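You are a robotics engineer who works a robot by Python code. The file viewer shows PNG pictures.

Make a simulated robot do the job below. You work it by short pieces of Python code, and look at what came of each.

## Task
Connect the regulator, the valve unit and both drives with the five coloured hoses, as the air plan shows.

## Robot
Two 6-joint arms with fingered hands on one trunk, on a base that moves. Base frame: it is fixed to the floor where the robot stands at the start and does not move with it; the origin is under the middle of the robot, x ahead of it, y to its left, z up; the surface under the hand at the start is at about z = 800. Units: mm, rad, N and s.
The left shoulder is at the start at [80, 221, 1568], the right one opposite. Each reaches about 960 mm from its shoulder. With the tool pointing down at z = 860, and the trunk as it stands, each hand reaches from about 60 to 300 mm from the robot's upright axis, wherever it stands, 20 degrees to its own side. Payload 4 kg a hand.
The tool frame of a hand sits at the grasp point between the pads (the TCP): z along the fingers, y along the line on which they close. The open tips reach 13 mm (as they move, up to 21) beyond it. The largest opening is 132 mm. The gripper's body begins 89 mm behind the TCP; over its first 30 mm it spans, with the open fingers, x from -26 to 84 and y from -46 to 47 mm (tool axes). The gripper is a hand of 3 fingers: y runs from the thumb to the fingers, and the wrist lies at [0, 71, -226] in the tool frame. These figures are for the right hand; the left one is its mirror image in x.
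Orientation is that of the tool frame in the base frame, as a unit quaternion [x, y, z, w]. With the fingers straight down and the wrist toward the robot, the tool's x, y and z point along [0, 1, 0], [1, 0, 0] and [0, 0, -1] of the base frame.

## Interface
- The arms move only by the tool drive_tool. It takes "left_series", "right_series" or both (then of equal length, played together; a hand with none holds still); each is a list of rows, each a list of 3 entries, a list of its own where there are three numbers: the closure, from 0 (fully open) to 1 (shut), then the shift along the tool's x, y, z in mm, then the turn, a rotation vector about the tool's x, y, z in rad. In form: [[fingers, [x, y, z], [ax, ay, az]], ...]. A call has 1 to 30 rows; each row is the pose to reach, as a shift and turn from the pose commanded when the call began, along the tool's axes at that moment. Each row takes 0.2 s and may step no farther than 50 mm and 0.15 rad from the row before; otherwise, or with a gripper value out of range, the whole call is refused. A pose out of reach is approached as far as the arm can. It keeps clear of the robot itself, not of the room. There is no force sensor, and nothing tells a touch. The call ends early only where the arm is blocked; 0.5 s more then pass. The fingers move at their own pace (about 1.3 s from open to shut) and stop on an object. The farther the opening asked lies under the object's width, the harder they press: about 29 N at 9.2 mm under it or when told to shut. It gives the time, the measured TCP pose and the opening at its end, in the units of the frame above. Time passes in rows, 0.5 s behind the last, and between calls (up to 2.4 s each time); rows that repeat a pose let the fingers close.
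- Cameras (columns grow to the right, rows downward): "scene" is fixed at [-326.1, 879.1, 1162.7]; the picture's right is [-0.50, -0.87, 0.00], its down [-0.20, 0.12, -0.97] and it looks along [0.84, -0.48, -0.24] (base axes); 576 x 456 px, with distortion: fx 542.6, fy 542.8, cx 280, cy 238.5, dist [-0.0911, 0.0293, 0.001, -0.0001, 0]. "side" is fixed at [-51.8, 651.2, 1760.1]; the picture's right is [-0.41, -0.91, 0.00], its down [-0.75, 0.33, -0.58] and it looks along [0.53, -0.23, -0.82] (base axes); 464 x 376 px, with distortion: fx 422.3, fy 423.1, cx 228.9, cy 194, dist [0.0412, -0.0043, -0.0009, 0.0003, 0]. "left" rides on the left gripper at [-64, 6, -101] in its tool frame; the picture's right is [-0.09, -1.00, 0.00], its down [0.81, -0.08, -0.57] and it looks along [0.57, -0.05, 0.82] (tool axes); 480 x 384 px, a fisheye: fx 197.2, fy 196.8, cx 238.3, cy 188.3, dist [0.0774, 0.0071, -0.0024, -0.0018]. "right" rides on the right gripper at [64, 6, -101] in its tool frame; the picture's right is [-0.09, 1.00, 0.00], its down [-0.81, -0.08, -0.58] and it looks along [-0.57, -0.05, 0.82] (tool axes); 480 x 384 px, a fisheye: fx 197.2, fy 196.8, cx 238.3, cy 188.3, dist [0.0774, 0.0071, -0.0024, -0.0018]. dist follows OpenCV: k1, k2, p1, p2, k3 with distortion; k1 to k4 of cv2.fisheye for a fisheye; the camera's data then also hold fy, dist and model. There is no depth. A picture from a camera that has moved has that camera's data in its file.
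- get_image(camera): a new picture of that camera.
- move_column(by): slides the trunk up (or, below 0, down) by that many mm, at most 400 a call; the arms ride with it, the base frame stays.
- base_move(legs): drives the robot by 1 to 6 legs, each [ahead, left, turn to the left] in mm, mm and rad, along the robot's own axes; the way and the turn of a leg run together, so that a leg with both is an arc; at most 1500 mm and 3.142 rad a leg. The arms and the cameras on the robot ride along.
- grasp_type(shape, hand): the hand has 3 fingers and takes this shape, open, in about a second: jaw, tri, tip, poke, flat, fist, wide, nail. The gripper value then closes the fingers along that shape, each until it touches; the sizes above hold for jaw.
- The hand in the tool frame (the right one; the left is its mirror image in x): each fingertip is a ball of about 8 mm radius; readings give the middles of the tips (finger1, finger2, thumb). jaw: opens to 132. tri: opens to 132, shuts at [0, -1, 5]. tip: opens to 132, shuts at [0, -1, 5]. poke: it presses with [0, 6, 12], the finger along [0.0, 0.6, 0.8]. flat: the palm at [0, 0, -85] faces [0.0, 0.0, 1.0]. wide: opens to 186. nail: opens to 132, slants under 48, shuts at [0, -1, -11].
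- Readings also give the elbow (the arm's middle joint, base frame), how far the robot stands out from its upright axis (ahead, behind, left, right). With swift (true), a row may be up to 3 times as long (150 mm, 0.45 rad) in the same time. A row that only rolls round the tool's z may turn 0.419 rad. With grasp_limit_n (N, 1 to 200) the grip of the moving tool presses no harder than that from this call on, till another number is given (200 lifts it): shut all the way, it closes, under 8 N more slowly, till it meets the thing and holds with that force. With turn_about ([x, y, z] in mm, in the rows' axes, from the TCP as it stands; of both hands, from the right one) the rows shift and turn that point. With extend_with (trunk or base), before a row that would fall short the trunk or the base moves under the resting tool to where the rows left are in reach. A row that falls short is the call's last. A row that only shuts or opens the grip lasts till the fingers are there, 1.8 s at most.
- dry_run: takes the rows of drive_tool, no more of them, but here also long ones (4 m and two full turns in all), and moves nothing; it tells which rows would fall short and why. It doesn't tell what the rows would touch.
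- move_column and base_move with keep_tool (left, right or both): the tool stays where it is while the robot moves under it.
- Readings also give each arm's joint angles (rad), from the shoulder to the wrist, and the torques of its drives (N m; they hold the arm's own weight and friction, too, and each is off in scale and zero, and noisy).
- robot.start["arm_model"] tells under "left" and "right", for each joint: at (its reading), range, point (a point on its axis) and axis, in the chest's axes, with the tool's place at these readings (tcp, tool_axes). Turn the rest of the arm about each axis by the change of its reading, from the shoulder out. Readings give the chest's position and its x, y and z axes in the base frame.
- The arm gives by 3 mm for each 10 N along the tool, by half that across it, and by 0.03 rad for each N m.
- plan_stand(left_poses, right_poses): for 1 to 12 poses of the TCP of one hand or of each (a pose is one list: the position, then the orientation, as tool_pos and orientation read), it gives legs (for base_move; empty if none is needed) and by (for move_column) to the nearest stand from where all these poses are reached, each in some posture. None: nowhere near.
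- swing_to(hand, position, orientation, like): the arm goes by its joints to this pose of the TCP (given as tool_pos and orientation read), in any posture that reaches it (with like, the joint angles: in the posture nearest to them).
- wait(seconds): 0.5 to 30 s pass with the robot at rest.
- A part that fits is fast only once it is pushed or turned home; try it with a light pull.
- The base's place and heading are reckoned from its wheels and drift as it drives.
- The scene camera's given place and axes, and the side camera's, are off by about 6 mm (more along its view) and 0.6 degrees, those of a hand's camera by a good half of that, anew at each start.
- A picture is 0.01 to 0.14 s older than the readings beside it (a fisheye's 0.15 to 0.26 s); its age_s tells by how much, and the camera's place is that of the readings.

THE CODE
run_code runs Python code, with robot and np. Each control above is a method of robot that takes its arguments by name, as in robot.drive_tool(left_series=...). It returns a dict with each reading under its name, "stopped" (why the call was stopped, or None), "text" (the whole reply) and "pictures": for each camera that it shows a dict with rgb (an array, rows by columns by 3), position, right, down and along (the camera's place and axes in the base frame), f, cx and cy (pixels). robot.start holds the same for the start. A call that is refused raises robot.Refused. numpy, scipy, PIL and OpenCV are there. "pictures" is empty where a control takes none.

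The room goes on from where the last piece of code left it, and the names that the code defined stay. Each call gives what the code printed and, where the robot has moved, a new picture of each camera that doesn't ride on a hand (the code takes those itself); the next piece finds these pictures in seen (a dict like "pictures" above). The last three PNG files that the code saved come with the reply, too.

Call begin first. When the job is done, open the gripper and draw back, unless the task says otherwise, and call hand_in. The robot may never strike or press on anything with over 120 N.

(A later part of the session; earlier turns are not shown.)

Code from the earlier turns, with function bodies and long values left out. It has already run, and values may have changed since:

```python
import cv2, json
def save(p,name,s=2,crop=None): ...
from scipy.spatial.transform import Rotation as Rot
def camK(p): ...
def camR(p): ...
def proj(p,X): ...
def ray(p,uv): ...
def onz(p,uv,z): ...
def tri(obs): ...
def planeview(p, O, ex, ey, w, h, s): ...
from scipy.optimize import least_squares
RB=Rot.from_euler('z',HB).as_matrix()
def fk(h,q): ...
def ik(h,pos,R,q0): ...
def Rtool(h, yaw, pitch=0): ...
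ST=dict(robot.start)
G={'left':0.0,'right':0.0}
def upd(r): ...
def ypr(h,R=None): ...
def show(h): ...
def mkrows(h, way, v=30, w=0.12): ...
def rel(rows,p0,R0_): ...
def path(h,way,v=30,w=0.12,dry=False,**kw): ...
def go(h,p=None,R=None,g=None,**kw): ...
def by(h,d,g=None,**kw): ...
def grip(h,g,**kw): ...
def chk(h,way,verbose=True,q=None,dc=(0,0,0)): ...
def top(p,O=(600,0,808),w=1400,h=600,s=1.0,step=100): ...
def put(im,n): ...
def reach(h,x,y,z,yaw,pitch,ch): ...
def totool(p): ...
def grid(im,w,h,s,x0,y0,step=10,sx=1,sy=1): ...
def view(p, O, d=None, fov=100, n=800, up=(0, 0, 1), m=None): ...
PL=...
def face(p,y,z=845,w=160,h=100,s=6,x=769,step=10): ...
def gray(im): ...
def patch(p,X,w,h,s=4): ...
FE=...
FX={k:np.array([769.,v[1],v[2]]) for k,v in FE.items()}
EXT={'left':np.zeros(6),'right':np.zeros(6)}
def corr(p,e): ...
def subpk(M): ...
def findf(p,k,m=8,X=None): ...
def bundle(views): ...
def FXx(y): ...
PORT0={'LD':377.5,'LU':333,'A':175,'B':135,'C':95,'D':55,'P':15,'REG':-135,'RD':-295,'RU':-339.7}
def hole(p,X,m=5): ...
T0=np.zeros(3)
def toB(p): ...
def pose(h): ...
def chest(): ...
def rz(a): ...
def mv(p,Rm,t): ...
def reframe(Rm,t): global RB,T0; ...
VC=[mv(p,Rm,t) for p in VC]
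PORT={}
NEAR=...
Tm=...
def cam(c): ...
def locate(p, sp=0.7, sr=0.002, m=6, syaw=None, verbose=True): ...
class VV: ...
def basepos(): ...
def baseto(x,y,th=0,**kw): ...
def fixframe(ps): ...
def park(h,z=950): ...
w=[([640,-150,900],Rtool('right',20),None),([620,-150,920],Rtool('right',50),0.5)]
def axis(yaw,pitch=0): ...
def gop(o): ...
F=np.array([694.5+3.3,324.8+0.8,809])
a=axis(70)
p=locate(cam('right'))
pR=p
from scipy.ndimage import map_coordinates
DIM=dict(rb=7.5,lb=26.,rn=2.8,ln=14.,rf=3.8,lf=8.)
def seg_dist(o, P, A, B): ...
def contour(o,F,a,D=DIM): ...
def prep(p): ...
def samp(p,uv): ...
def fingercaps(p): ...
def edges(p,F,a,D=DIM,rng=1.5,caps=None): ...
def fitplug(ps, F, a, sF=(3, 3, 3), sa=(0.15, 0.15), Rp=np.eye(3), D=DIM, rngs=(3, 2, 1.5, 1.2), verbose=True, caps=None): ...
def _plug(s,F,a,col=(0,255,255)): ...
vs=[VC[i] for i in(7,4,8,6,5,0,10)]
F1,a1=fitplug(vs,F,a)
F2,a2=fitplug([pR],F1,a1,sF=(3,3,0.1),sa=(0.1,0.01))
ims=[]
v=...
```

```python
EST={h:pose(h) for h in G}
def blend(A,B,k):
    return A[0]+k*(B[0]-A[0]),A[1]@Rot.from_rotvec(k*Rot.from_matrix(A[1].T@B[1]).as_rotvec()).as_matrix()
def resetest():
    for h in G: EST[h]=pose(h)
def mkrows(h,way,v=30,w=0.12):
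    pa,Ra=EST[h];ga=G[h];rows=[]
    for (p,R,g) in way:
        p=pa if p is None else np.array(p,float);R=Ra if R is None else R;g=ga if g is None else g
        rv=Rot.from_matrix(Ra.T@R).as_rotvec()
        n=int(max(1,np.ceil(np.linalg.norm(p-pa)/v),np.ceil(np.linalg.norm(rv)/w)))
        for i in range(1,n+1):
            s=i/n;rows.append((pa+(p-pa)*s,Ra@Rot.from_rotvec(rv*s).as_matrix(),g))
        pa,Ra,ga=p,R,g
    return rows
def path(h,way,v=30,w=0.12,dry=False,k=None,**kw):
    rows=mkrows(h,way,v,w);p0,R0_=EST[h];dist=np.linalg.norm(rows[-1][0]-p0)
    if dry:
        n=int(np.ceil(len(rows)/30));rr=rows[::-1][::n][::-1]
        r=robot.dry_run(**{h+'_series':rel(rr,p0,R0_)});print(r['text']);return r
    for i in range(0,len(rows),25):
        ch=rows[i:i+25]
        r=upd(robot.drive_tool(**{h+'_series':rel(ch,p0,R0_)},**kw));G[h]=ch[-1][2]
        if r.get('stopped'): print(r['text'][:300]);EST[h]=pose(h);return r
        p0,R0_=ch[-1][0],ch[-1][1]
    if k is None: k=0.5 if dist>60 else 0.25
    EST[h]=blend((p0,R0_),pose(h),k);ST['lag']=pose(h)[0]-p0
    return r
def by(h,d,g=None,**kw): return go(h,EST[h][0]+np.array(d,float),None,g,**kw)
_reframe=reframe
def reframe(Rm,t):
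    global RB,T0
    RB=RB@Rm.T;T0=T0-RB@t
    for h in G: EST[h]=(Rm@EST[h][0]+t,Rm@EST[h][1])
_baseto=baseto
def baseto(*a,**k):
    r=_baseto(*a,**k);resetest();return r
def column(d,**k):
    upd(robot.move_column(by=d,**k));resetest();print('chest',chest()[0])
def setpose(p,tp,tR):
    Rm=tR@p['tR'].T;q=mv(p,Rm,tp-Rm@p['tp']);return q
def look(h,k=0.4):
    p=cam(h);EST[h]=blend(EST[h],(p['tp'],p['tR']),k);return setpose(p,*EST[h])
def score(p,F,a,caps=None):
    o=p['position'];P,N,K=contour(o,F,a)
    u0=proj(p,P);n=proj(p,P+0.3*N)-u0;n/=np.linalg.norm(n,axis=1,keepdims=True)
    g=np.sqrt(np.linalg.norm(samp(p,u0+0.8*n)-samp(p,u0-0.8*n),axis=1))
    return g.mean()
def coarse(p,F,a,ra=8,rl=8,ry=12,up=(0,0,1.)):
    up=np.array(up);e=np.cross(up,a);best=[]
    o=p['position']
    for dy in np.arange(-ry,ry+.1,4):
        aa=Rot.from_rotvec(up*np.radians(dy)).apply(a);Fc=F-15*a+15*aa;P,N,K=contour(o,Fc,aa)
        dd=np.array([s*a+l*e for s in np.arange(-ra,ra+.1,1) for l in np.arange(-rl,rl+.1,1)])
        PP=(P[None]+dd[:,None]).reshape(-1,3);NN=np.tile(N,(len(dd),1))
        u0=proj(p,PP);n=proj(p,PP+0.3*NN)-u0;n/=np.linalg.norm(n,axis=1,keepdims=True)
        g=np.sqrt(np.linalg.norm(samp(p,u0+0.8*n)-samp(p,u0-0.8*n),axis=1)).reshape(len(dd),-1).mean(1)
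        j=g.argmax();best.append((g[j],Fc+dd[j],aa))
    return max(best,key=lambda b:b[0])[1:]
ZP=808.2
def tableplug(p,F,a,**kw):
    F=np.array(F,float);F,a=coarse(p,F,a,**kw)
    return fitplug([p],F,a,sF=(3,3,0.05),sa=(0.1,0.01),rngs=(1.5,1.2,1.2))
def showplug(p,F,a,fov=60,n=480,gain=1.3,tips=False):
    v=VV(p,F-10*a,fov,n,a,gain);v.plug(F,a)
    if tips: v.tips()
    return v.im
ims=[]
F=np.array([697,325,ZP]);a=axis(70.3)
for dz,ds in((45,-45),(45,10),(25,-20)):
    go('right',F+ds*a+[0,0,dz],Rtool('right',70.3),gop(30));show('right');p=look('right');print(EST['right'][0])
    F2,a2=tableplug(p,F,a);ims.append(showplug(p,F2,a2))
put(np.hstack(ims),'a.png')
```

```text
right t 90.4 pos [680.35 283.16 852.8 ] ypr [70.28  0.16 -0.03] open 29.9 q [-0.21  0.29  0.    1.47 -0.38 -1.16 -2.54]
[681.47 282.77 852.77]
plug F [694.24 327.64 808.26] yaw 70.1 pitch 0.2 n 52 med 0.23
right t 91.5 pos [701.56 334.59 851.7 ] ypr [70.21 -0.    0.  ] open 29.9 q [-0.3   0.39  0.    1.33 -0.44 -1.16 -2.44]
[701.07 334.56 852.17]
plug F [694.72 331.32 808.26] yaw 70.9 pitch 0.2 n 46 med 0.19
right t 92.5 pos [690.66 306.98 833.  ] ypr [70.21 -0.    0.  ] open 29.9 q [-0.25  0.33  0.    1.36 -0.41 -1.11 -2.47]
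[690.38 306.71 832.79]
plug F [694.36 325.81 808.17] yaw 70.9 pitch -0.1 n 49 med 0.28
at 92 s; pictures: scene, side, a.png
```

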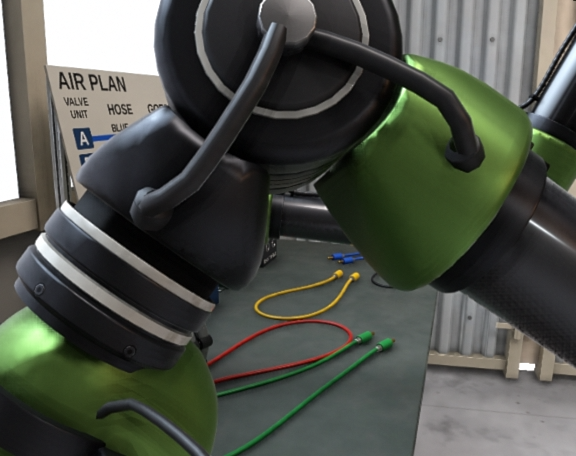

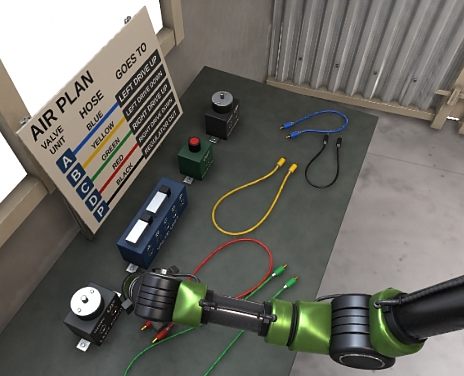

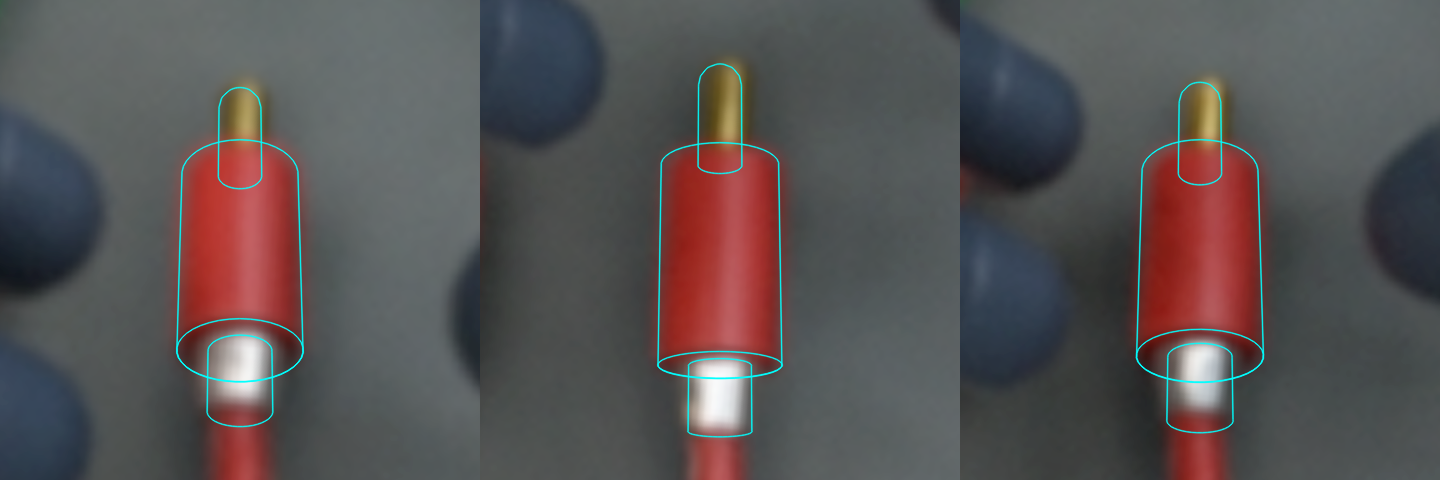

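```python
def look(h,k=0.4,wait=True):
    if wait: upd(robot.wait(seconds=0.5))
    p=cam(h);EST[h]=blend(EST[h],(p['tp'],p['tR']),k);return setpose(p,*EST[h])
ims=[];PS=[]
for dz,ds in((45,-45),(45,10),(25,-20)):
    go('right',F+ds*a+[0,0,dz],Rtool('right',70.3),gop(30));p=look('right');show('right');print(EST['right'][0]);PS.append(p)
    F2,a2=tableplug(p,F,a);ims.append(showplug(p,F2,a2))
put(np.hstack(ims),'a.png')
fitplug(PS,F2,a2)
```

```text
right t 93.9 pos [681.9  281.75 852.9 ] ypr [70.21 -0.    0.  ] open 29.9 q [-0.21  0.29  0.    1.47 -0.38 -1.17 -2.55]
[681.86 282.25 853.06]
plug F [695.14 329.67 808.26] yaw 70.5 pitch 0.2 n 55 med 0.27
right t 95.3 pos [699.73 334.35 853.9 ] ypr [70.21 -0.    0.  ] open 29.9 q [-0.3   0.38  0.    1.34 -0.43 -1.17 -2.44]
[700.36 334.64 853.6 ]
plug F [695.72 328.84 808.21] yaw 70.6 pitch 0.0 n 49 med 0.4
right t 96.7 pos [689.36 306.14 834.2 ] ypr [70.28 -0.    0.  ] open 29.9 q [-0.25  0.33  0.    1.36 -0.41 -1.11 -2.47]
[689.87 306.03 833.58]
plug F [695.14 329.37 808.39] yaw 70.7 pitch 0.7 n 50 med 0.25
plug F [695.18 329.03 808.84] yaw 70.1 pitch 0.5 n 138 med 0.23
at 97 s; pictures: scene, side, a.png
```

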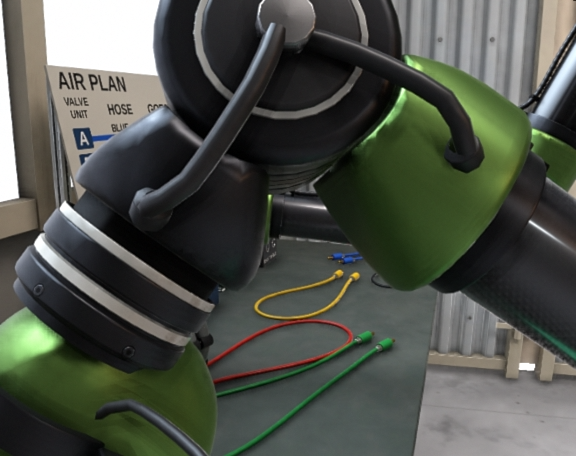

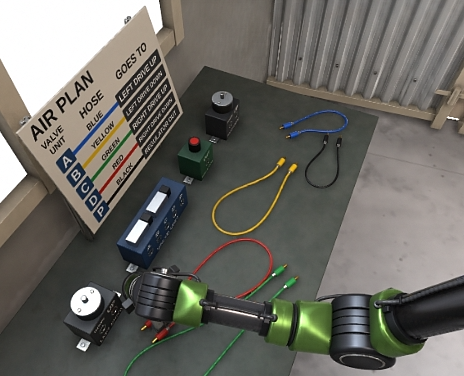

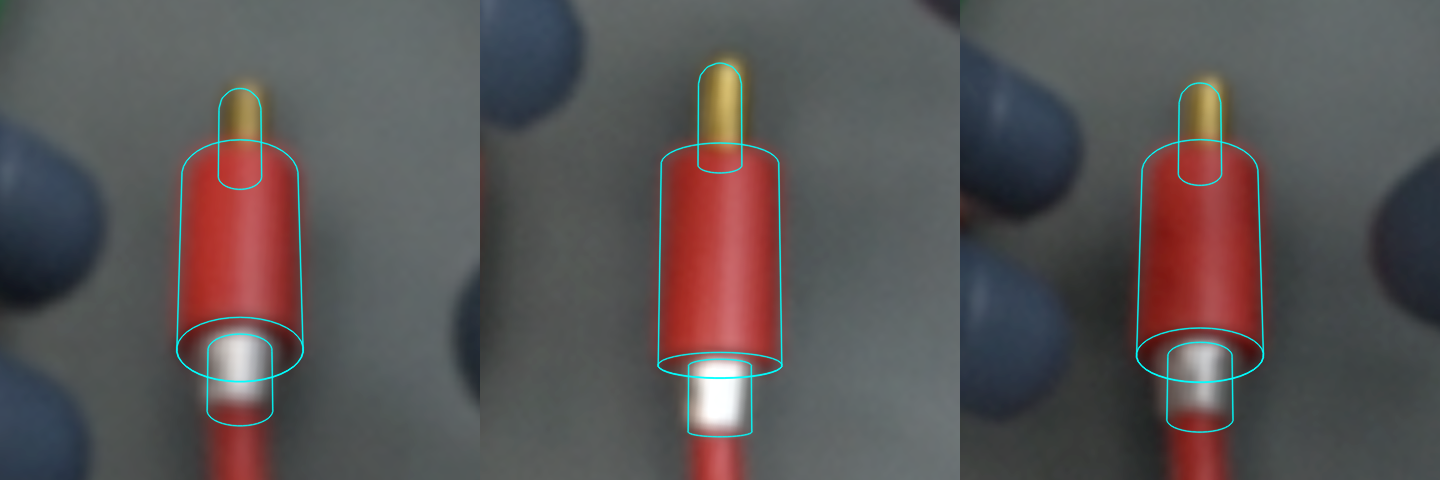

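```python
go('right',[620,270,920],Rtool('right',50),0.5)
baseto(60,5)
def camraw(h):
    upd(robot.wait(seconds=0.7));e=EXT[h].copy();EXT[h]=np.zeros(6);p=cam(h);EXT[h]=e;return p
upd(robot.wait(seconds=0.5));fixframe([cam('right')])
CAL2={'left':[],'right':[]}
PL2=PL+[([720,355,855],0,0),([720,135,855],0,0),([715,55,855],0,5)]
park('right')
for h,s in(('left',1),('right',-1)):
    way=[(np.array([p[0],s*p[1]+(0 if s>0 else 30),p[2]]),Rtool(h,s*y,pt),0.35) for p,y,pt in PL2]
    pre=[([600,s*220,900],Rtool(h,-s*25),0.35)]
    if chk(h,pre+way)[0]<2:
        path(h,pre)
        for wv in way:
            path(h,[wv]);CAL2[h].append(camraw(h))
        path(h,pre);park(h)
views=[('left',p) for p in CAL2['left']]+[('right',p) for p in CAL2['right']]
FXold={k:v.copy() for k,v in FX.items()}
for it in range(2): V,obs=bundle(views)
for h in EXT: print(h,EXT[h][:3],np.degrees(EXT[h][3:]))
for k in FX: print(k,FX[k],FX[k]-FXold[k],sum(o[1]==k for o in obs))
print(V[:,:3].std(0),np.degrees(V[:,3:].std(0)))
```

```text
base (array([62.25,  7.38]), np.float64(-1.5743948882152026e-05)) 100.9
loc ['P', 'OUT', 'RDOWN', 'RUP', 'RIGHT', 'RDRIVE'] [-0.73 -1.8   0.6 ] [-0.2  -0.03 -0.33] rms 0.1
frame shift [0.19 0.58] -0.27457391354637617 6
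right worst 0.0 margin 0.24 q [ 0.23 -0.17  0.    2.32 -0.35 -1.54 -2.68]
left worst 0.0 margin 0.19 q [-0.4   0.68  0.    0.87 -0.68 -1.74 -1.19]
left worst 0.0 margin 0.25 q [ 0.27 -0.16  0.    2.31 -0.32 -1.53 -2.71]
right worst 0.0 margin 0.16 q [-0.45  0.74  0.    0.76 -0.66 -1.73 -1.12]
right worst 0.0 margin 0.24 q [ 0.22 -0.17  0.    2.32 -0.35 -1.54 -2.68]
136 rms px 0.055662351418599425
137 rms px 0.05126962688415655
left [-2.23 -1.51  1.71] [ 0.21 -0.32  0.39]
right [-0.3   1.29  1.14] [ 0.23 -0.24  0.38]
A [769.05 174.08 870.86] [ 1.51 -1.1  -1.32] 12
B [768.87 133.81 870.63] [ 1.21 -1.23 -1.28] 12
C [768.65  94.17 870.65] [ 1.08 -1.27 -1.23] 12
D [768.32  53.76 870.69] [ 0.76 -1.13 -1.15] 12
P [767.95  13.96 871.04] [ 0.39 -0.92 -1.01] 14
VAL [768.84 130.91 813.5 ] [ 0.89 -1.26 -1.19] 10
UNIT [768.28  60.04 814.4 ] [ 0.49 -1.18 -1.02] 9
LDOWN [770.7  376.   869.87] [ 2.76 -1.39 -1.74] 3
LUP [769.83 331.73 870.24] [ 2.04 -1.46 -1.38] 6
LEFT [770.08 376.89 813.62] [ 2.37 -1.85 -1.46] 2
LDRIVE [769.86 332.73 813.32] [ 1.65 -1.57 -1.28] 6
OUT [ 767.38 -135.54  870.96] [-0.44 -0.64 -0.74] 11
REG [ 767.29 -135.74  814.71] [-0.06 -0.81 -0.85] 7
RDOWN [ 766.44 -293.46  871.26] [-1.6   1.28  0.17] 7
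RUP [ 766.37 -337.66  871.44] [-1.48  1.97  0.33] 3
RIGHT [ 766.41 -293.63  814.59] [-1.13  1.03  0.6 ] 7
RDRIVE [ 766.2  -337.95  814.75] [-1.96  1.75  1.37] 4
[0.33 0.23 0.34] [0.05 0.06 0.04]
at 177 s; pictures: scene, side
```

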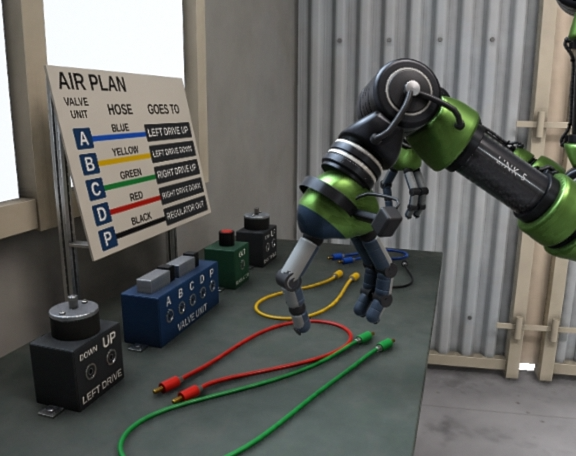

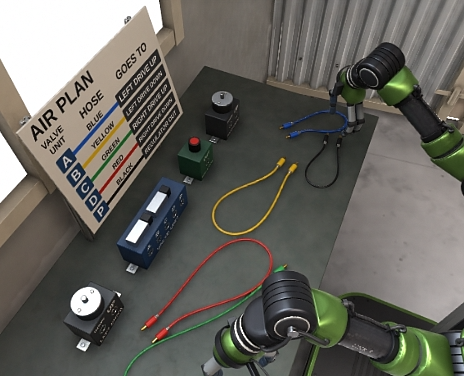

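```python
VC=[corr(p,EXT[h]+V[j]) for j,(h,p) in enumerate(views)]
A_=np.polyfit([v[1] for v in FX.values()],[v[0] for v in FX.values()],1);print(A_)
Rm=rz(A_[0]);t=np.array([768-A_[1],-768*A_[0],0]);reframe(Rm,t)
VC=[mv(p,Rm,t) for p in VC]
for k in FX: FX[k]=Rm@FX[k]+t
print({k:round(float(v[0]),1) for k,v in FX.items()});XF=768.
ims=[]
for k,y in PORT0.items():
    X=np.array([XF,y-(1 if y>-200 else -1.5),845]);acc=[]
    for j,p in enumerate(VC):
        d=X-p['position']
        if np.linalg.norm(d)<230 and d[0]/np.linalg.norm(d)>0.55 and any(o[0]==j and o[1]==NEAR[k][0] for o in obs) and hole(p,X,2)[1]>0.45:
            acc.append(planeview(p,X,(0,-1,0),(0,0,-1),30,30,10).astype(np.float32))
    I=np.median(acc,0);g_=gray(I)
    mx,u,v=subpk(cv2.matchTemplate(g_[70:230,70:230],Tm,cv2.TM_CCOEFF_NORMED))
    PORT[k]=X+[0,-(u-30)/10,-(v-30)/10];print(k,len(acc),round(mx,2),PORT[k])
    ims.append(np.clip(I*2,0,255).astype(np.uint8))
put(np.vstack([np.hstack(ims[:5]),np.hstack(ims[5:])]),'a.png')
vs=[VC[i] for i in(6,3,7,5,4,10,11)]
F1,a1=fitplug(vs,F+[0,-1,-1],a)
for q in vs[:4]:
    U,n,ok,K,wt=edges(q,F1,a1);P=contour(q['position'],F1,a1)[0];d=((U-proj(q,P))*n).sum(1)*np.linalg.norm(F1-q['position'])/197
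    print([round(float(np.median(d[ok&(K==k)])),2) if (ok&(K==k)).any() else None for k in range(7)])
put(np.hstack([showplug(q,F1,a1) for q in vs[:4]]),'b.png')
```

```text
[  0.01 768.09]
{'A': 768.0, 'B': 768.0, 'C': 768.0, 'D': 767.9, 'P': 767.8, 'VAL': 768.0, 'UNIT': 767.8, 'LDOWN': 768.5, 'LUP': 767.9, 'LEFT': 767.9, 'LDRIVE': 767.9, 'OUT': 768.0, 'REG': 768.0, 'RDOWN': 768.0, 'RUP': 768.2, 'RIGHT': 768.0, 'RDRIVE': 768.0}
LD 2 0.78 [768.   375.41 844.36]
LU 2 0.75 [768.   331.32 844.47]
A 6 0.86 [768.   173.46 844.73]
B 6 0.81 [768.   133.35 844.73]
C 6 0.8 [768.    93.5  844.83]
D 5 0.8 [768.    53.37 844.98]
P 6 0.79 [768.    13.43 845.13]
REG 4 0.88 [ 768.   -136.09  845.23]
RD 3 0.75 [ 768.   -293.91  845.64]
RU 2 0.81 [ 768.   -338.03  845.56]
plug F [696.69 323.16 807.45] yaw 70.8 pitch 0.7 n 379 med 0.31
[-0.31, -0.31, 0.0, -0.21, -0.62, -0.99, -0.31]
[-0.26, -0.26, -0.39, 0.13, 0.0, -1.31, -0.13]
[-0.28, -0.17, -0.78, 0.44, 0.06, -0.83, -0.44]
[-0.26, -0.52, 0.26, 0.13, -0.39, -0.52, 0.39]
at 177 s; pictures: a.png, b.png
```

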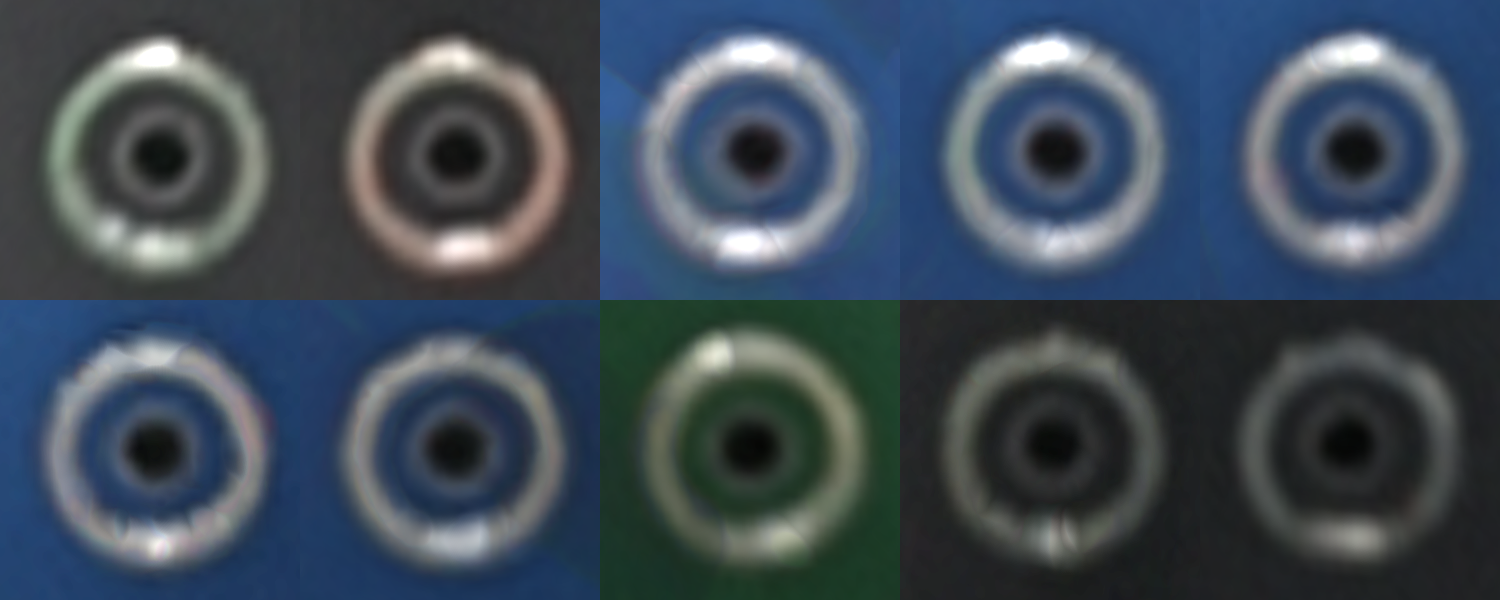

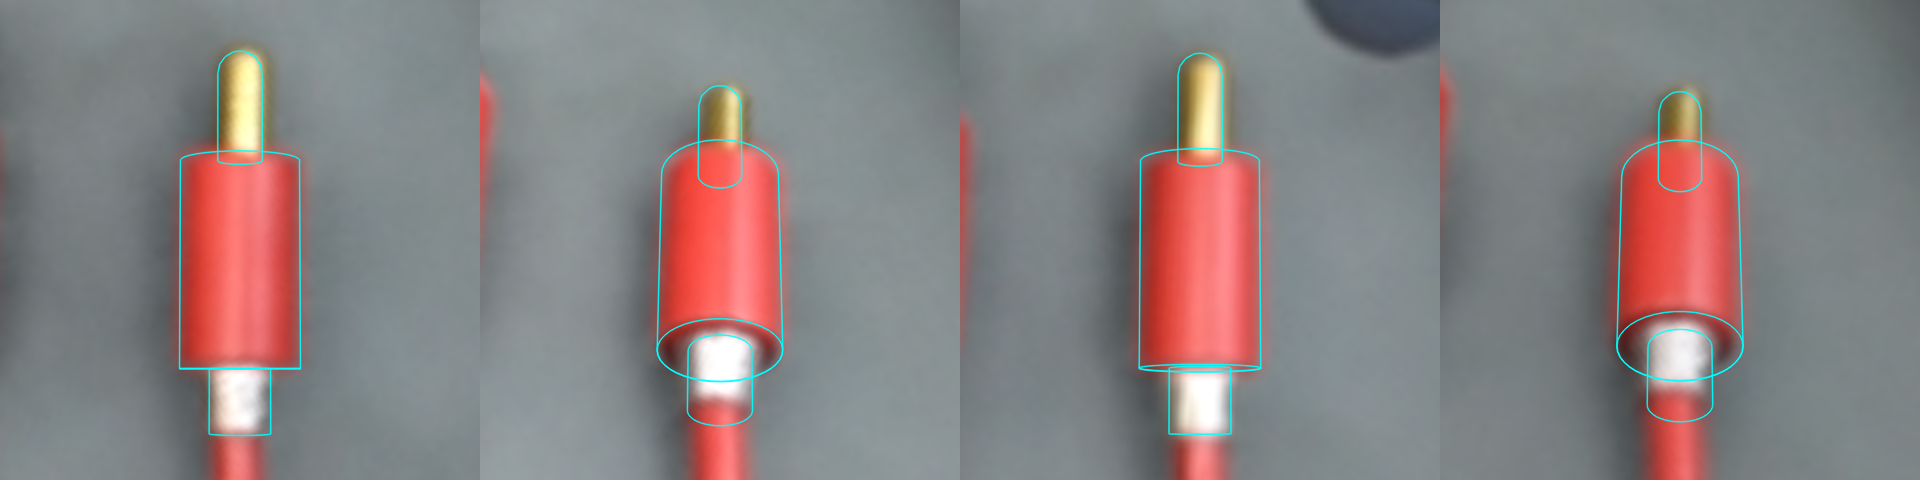

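```python
ZP=807.5;DIM.update(rb=7.4,rf=3.5,rn=2.75)
w=[([620,-150,920],Rtool('right',50),0.5)]
if chk('right',w)[0]<2: path('right',w)
baseto(60,420);upd(robot.wait(seconds=0.5));fixframe([cam('right')])
SG=20.5
def hover(h,F,a,dz=28,op=25,back=SG):
    yaw=np.degrees(np.arctan2(a[1],a[0]));F=np.array([F[0],F[1],ZP])
    w=[(F-back*a+[0,0,dz],Rtool(h,yaw),gop(op))]
    if chk(h,w)[0]>2: print('unreachable');return
    path(h,w);p=look(h)
    F2,a2=tableplug(p,F,a);a2[2]=0;a2/=np.linalg.norm(a2)
    return p,F2,a2
def descend(h,F,a,z=813.8,op=25,back=SG):
    yaw=np.degrees(np.arctan2(a[1],a[0]));P=F-back*a
    path(h,[([P[0],P[1],828],Rtool(h,yaw),gop(op)),([P[0],P[1],z],None,None)],v=6)
    p=look(h);F2,a2=tableplug(p,F,a,ra=3,rl=3,ry=4);show(h)
    print('in tool',p['tR'].T@(F2-p['tp']),p['tR'].T@a2,'tips',p['tips'].tolist())
    return p,F2,a2
go('right',[690,305,880],Rtool('right',70))
p,F,a=hover('right',F1,axis(70.5));i1=showplug(p,F,a,80,640,tips=True)
p,F,a=descend('right',F,a);put(np.hstack([i1,showplug(p,F,a,80,640,tips=True)]),'a.png')
```

```text
right worst 0.0 margin 0.32 q [-0.27  0.22  0.    1.79 -0.56 -1.56 -2.29]
base (array([ 59.95, 417.66]), np.float64(-0.00018467520354070732)) 182.3
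loc ['A', 'B', 'C', 'D', 'VAL', 'UNIT', 'LDOWN', 'LUP'] [-0.22 -0.64 -0.61] [-0.06  0.05  0.2 ] rms 0.03
frame shift [-0.74 -2.14] 0.17089819837273038 8
right worst 0.0 margin 0.54 q [-0.27  0.34  0.    1.37 -0.42 -1.14 -2.47]
plug F [694.9  324.44 807.51] yaw 70.2 pitch 0.0 n 50 med 0.24
plug F [694.95 324.   807.53] yaw 71.2 pitch 0.1 n 48 med 0.21
right t 187.9 pos [688.23 305.1  814.  ] ypr [70.02 -0.32  0.06] open 26.2 q [-0.28  0.33  0.    1.31 -0.44 -1.08 -2.42]
in tool [-20.03   0.38   6.45] [-1.    0.02 -0.  ] tips [[11.8, 19.7, 4.2], [-13.1, 19.8, 5.1], [-0.6, -22.2, 3.8]]
at 188 s; pictures: scene, side, a.png
```

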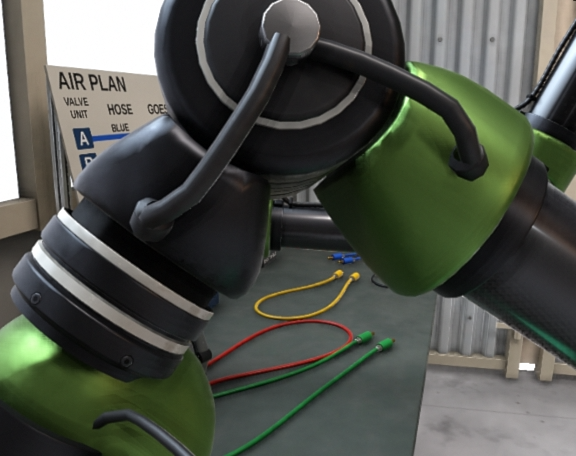

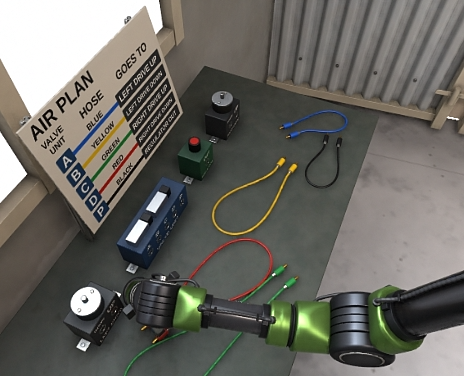

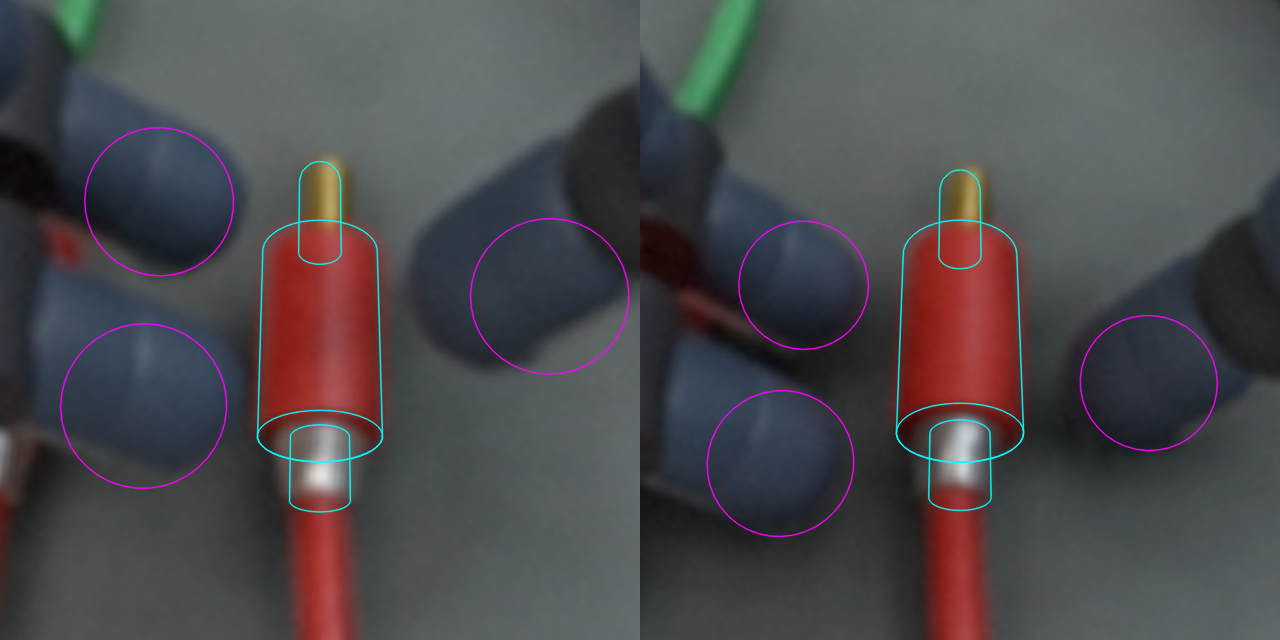

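```python
HOLD={}
def inhand(h,p,Ft,at,**kw):
    F=p['tp']+p['tR']@Ft;a=p['tR']@at
    F,a=coarse(p,F,a,ra=4,rl=3,ry=12,up=-p['tR'][:,2])
    F,a=fitplug([p],F,a,sF=(3,3,kw.get('sz',0.5)),sa=(0.15,kw.get('sp',0.02)),Rp=p['tR'],rngs=(1.5,1.2,1.2),verbose=False)
    Ft,at=p['tR'].T@(F-p['tp']),p['tR'].T@a;print('in tool F',Ft,'a',np.round(at,3).tolist(),'open',ST[h+'_opening'],'tips',p['tips'].tolist())
    HOLD[h]=(Ft,at);return F,a
by('right',[0,0,-1.5],v=6)
grip('right',1.0,grasp_limit_n=200)
p=look('right');F,a=inhand('right',p,np.array([-20,0,5.]),np.array([-1.,0,0]));i1=showplug(p,F,a,80,640,tips=True)
by('right',[0,0,30],v=8)
p=look('right');F,a=inhand('right',p,*HOLD['right']);put(np.hstack([i1,showplug(p,F,a,80,640,tips=True)]),'a.png')
```

```text
in tool F [-19.33  -0.8    5.31] a [-1.0, -0.026, 0.006] open 11.0 tips [[12.5, 10.9, 4.8], [-11.6, 12.7, 4.8], [0.2, -13.1, 2.6]]
in tool F [-19.5    0.58   5.45] a [-1.0, -0.008, 0.012] open 11.9 tips [[12.4, 10.5, 3.9], [-11.6, 12.7, 4.8], [0.3, -12.3, 1.6]]
at 192 s; pictures: scene, side, a.png
```

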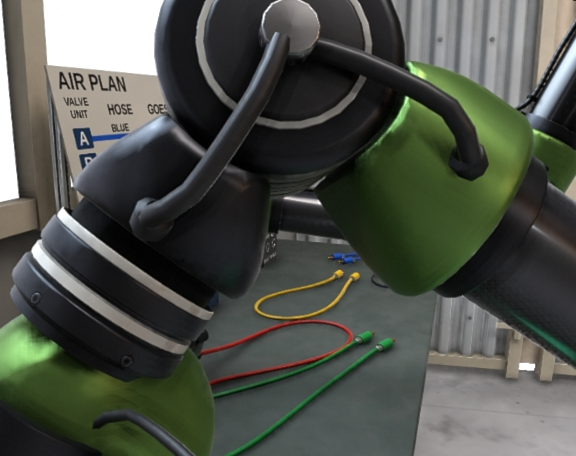

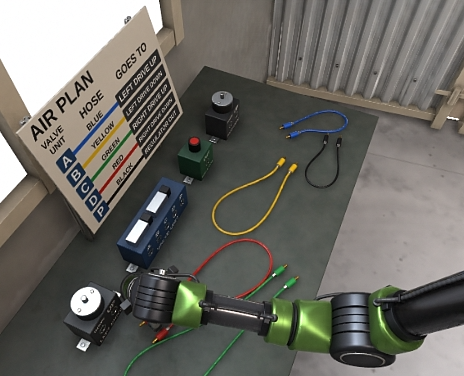

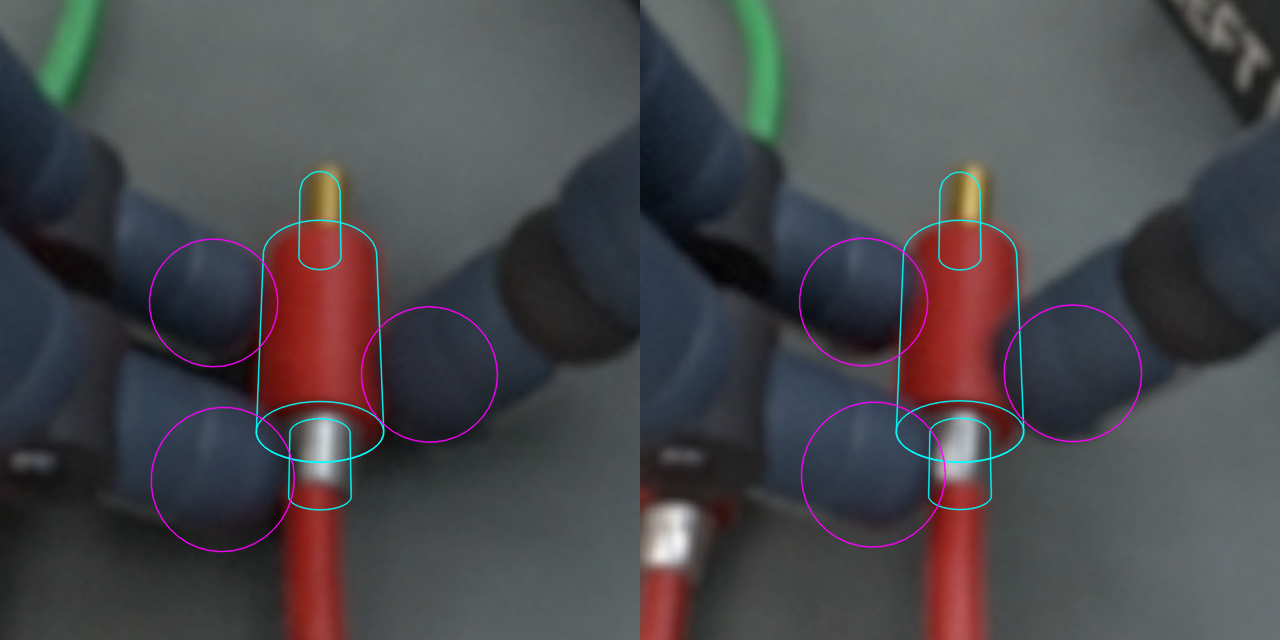

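```python
w=[([675,290,880],Rtool('right',45),None),([680,230,880],Rtool('right',5),None)]
if chk('right',w)[0]<2: path('right',w,v=20)
p=look('right');F,a=inhand('right',p,*HOLD['right']);i1=showplug(p,F,a,80,640,tips=True)
baseto(60,150)
p=look('right');F,a=inhand('right',p,*HOLD['right']);put(np.hstack([i1,showplug(p,F,a,80,640,tips=True)]),'a.png')
def full(p,g=1.2): return np.clip(255*(cv2.resize(p['rgb'][::-1,::-1],None,fx=2,fy=2,interpolation=cv2.INTER_CUBIC)/255.)**(1/g),0,255).astype(np.uint8)
put(np.hstack([full(look('left')),full(p)]),'b.png')
```

```text
right worst 0.0 margin 0.22 q [-0.2   0.47  0.    1.29 -0.71 -1.79 -1.61]
in tool F [-19.61   0.68   5.16] a [-1.0, -0.009, -0.009] open 11.9 tips [[12.4, 10.5, 3.9], [-11.6, 12.7, 4.8], [0.3, -12.3, 1.6]]
base (array([ 60.09, 147.1 ]), np.float64(-0.00020193895621023472)) 197.3
in tool F [-19.8    0.64   5.29] a [-1.0, -0.009, -0.005] open 11.9 tips [[12.4, 10.5, 3.9], [-11.6, 12.7, 4.8], [0.3, -12.3, 1.6]]
at 198 s; pictures: scene, side, a.png, b.png
```

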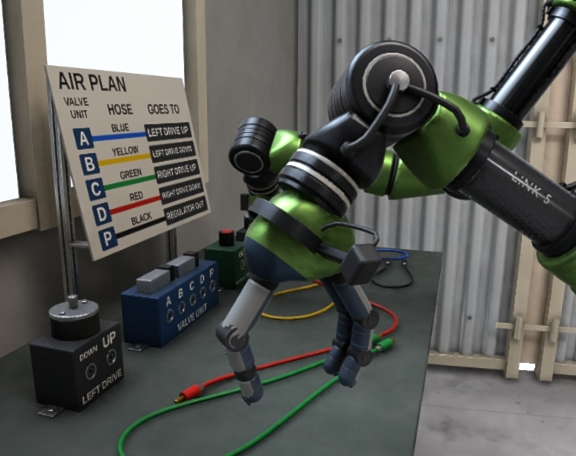

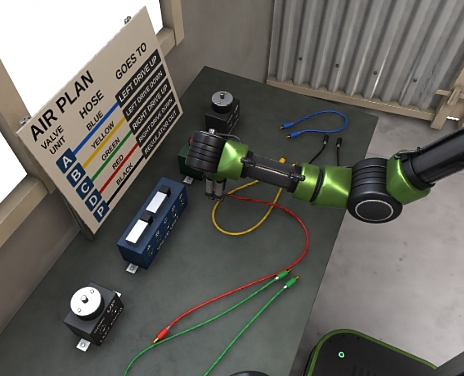

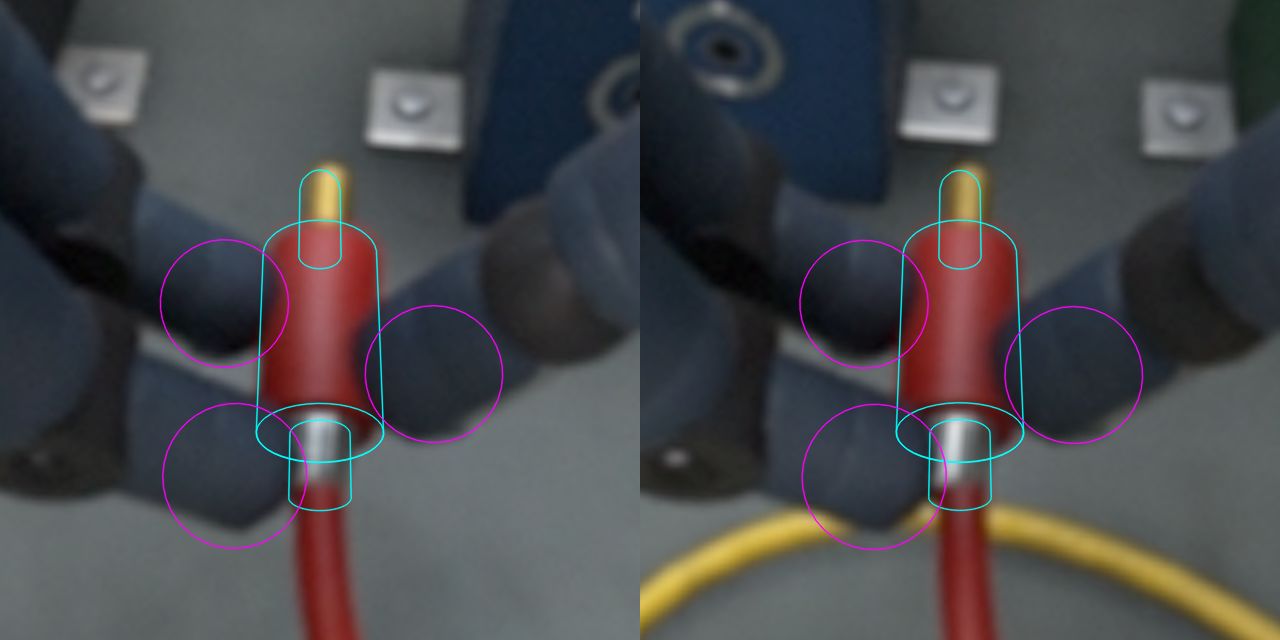

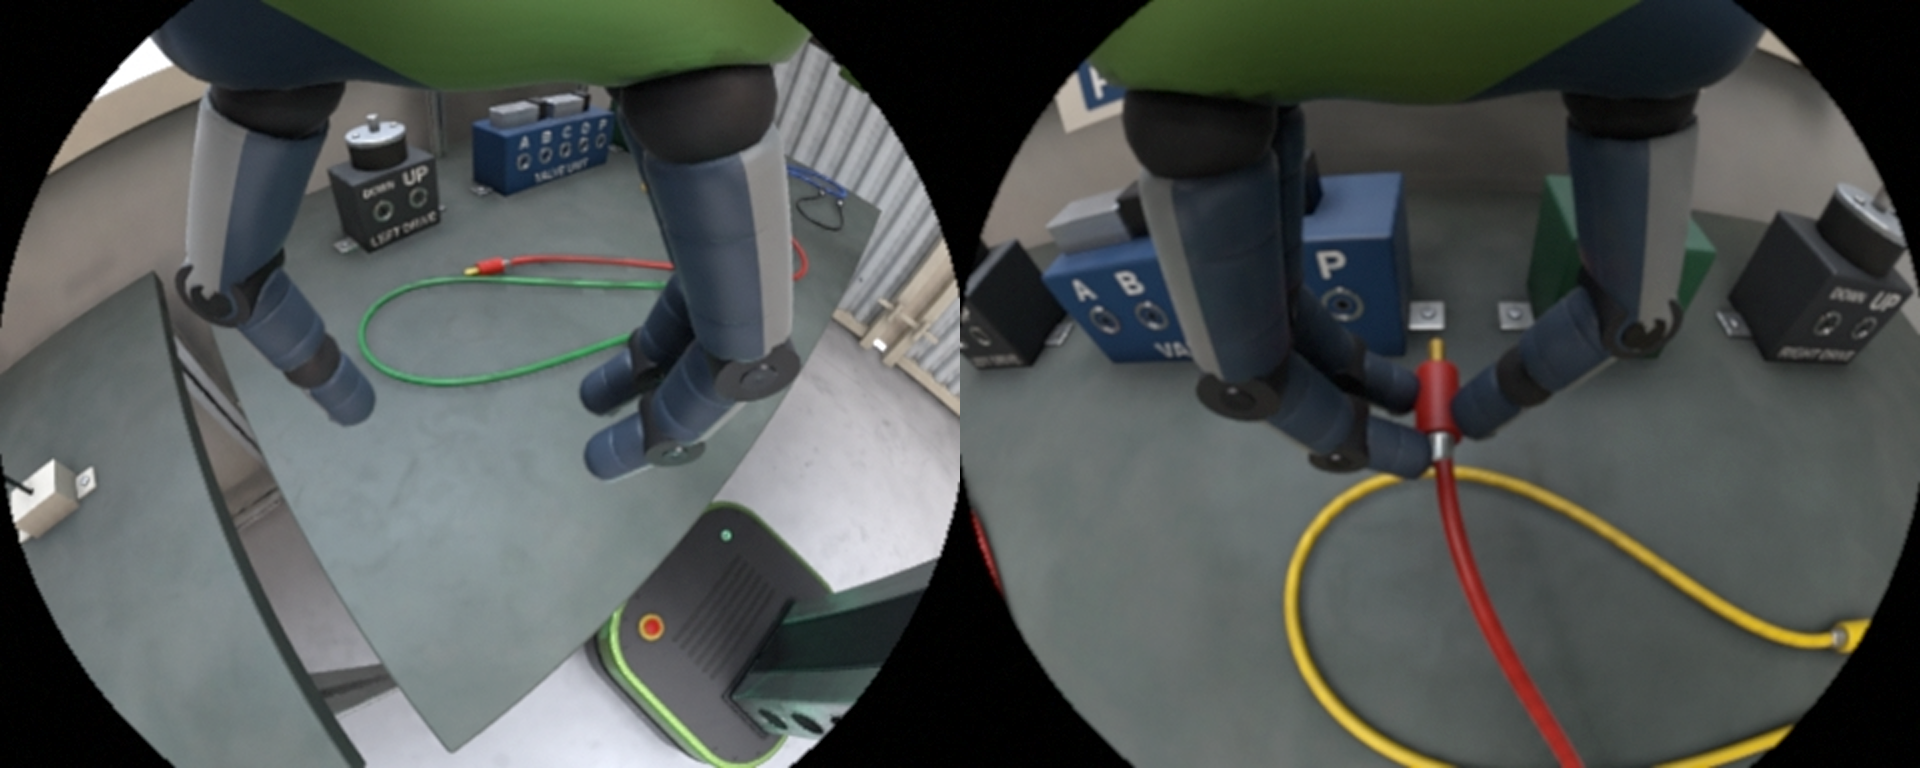

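```python
baseto(60,-70)
def toolfor(h,F,yaw=0,pitch=0,roll=0):
    # tool pose that puts the held plug's front face at F with the given axis
    Ft,at=HOLD[h];R=Rtool(h,yaw,pitch);a=axis(yaw,pitch)
    R=Rot.from_rotvec(np.cross(R@at,a)).as_matrix()@R
    R=Rot.from_rotvec(a*np.radians(roll)).as_matrix()@R
    return np.array(F)-R@Ft,R
def tipat(h,k,gap,dy=0,dz=0,**kw):
    return toolfor(h,PORT[k]+[-DIM['ln']-gap,dy,dz],**kw)
upd(robot.wait(seconds=0.5));fixframe([cam('right')])
P,R=tipat('right','RD',25)
w=[(P+[-20,0,30],R,None),(P,R,None)]
if chk('right',w)[0]<2: path('right',w,v=20)
p=look('right');q=locate(p);F,a=inhand('right',q,*HOLD['right'])
v=VV(q,F+10*a,90,900,a,1.5);v.plug(F,a);v.port('RD');put(v.im,'a.png')
put(np.hstack([full(look('left')),full(p)]),'b.png')
```

```text
base (array([ 56.27, -73.5 ]), np.float64(-0.009201938956210243)) 200.5
loc ['P', 'RDOWN'] [0.55 4.8  0.32] [ 0.03 -0.02  0.16] rms 0.01
frame shift [0.08 3.19] 0.15658044663048445 2
right worst 0.0 margin 0.23 q [-0.12  0.57  0.    1.03 -0.7  -1.67 -1.52]
loc ['OUT', 'REG', 'RDOWN', 'RUP'] [ 0.4  -0.13  0.8 ] [-0.06 -0.07  0.01] rms 0.05
in tool F [-19.48   1.16   5.09] a [-1.0, 0.011, -0.014] open 12.0 tips [[12.4, 10.5, 3.9], [-11.6, 12.7, 4.8], [0.3, -12.3, 1.6]]
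at 204 s; pictures: scene, side, a.png, b.png
```

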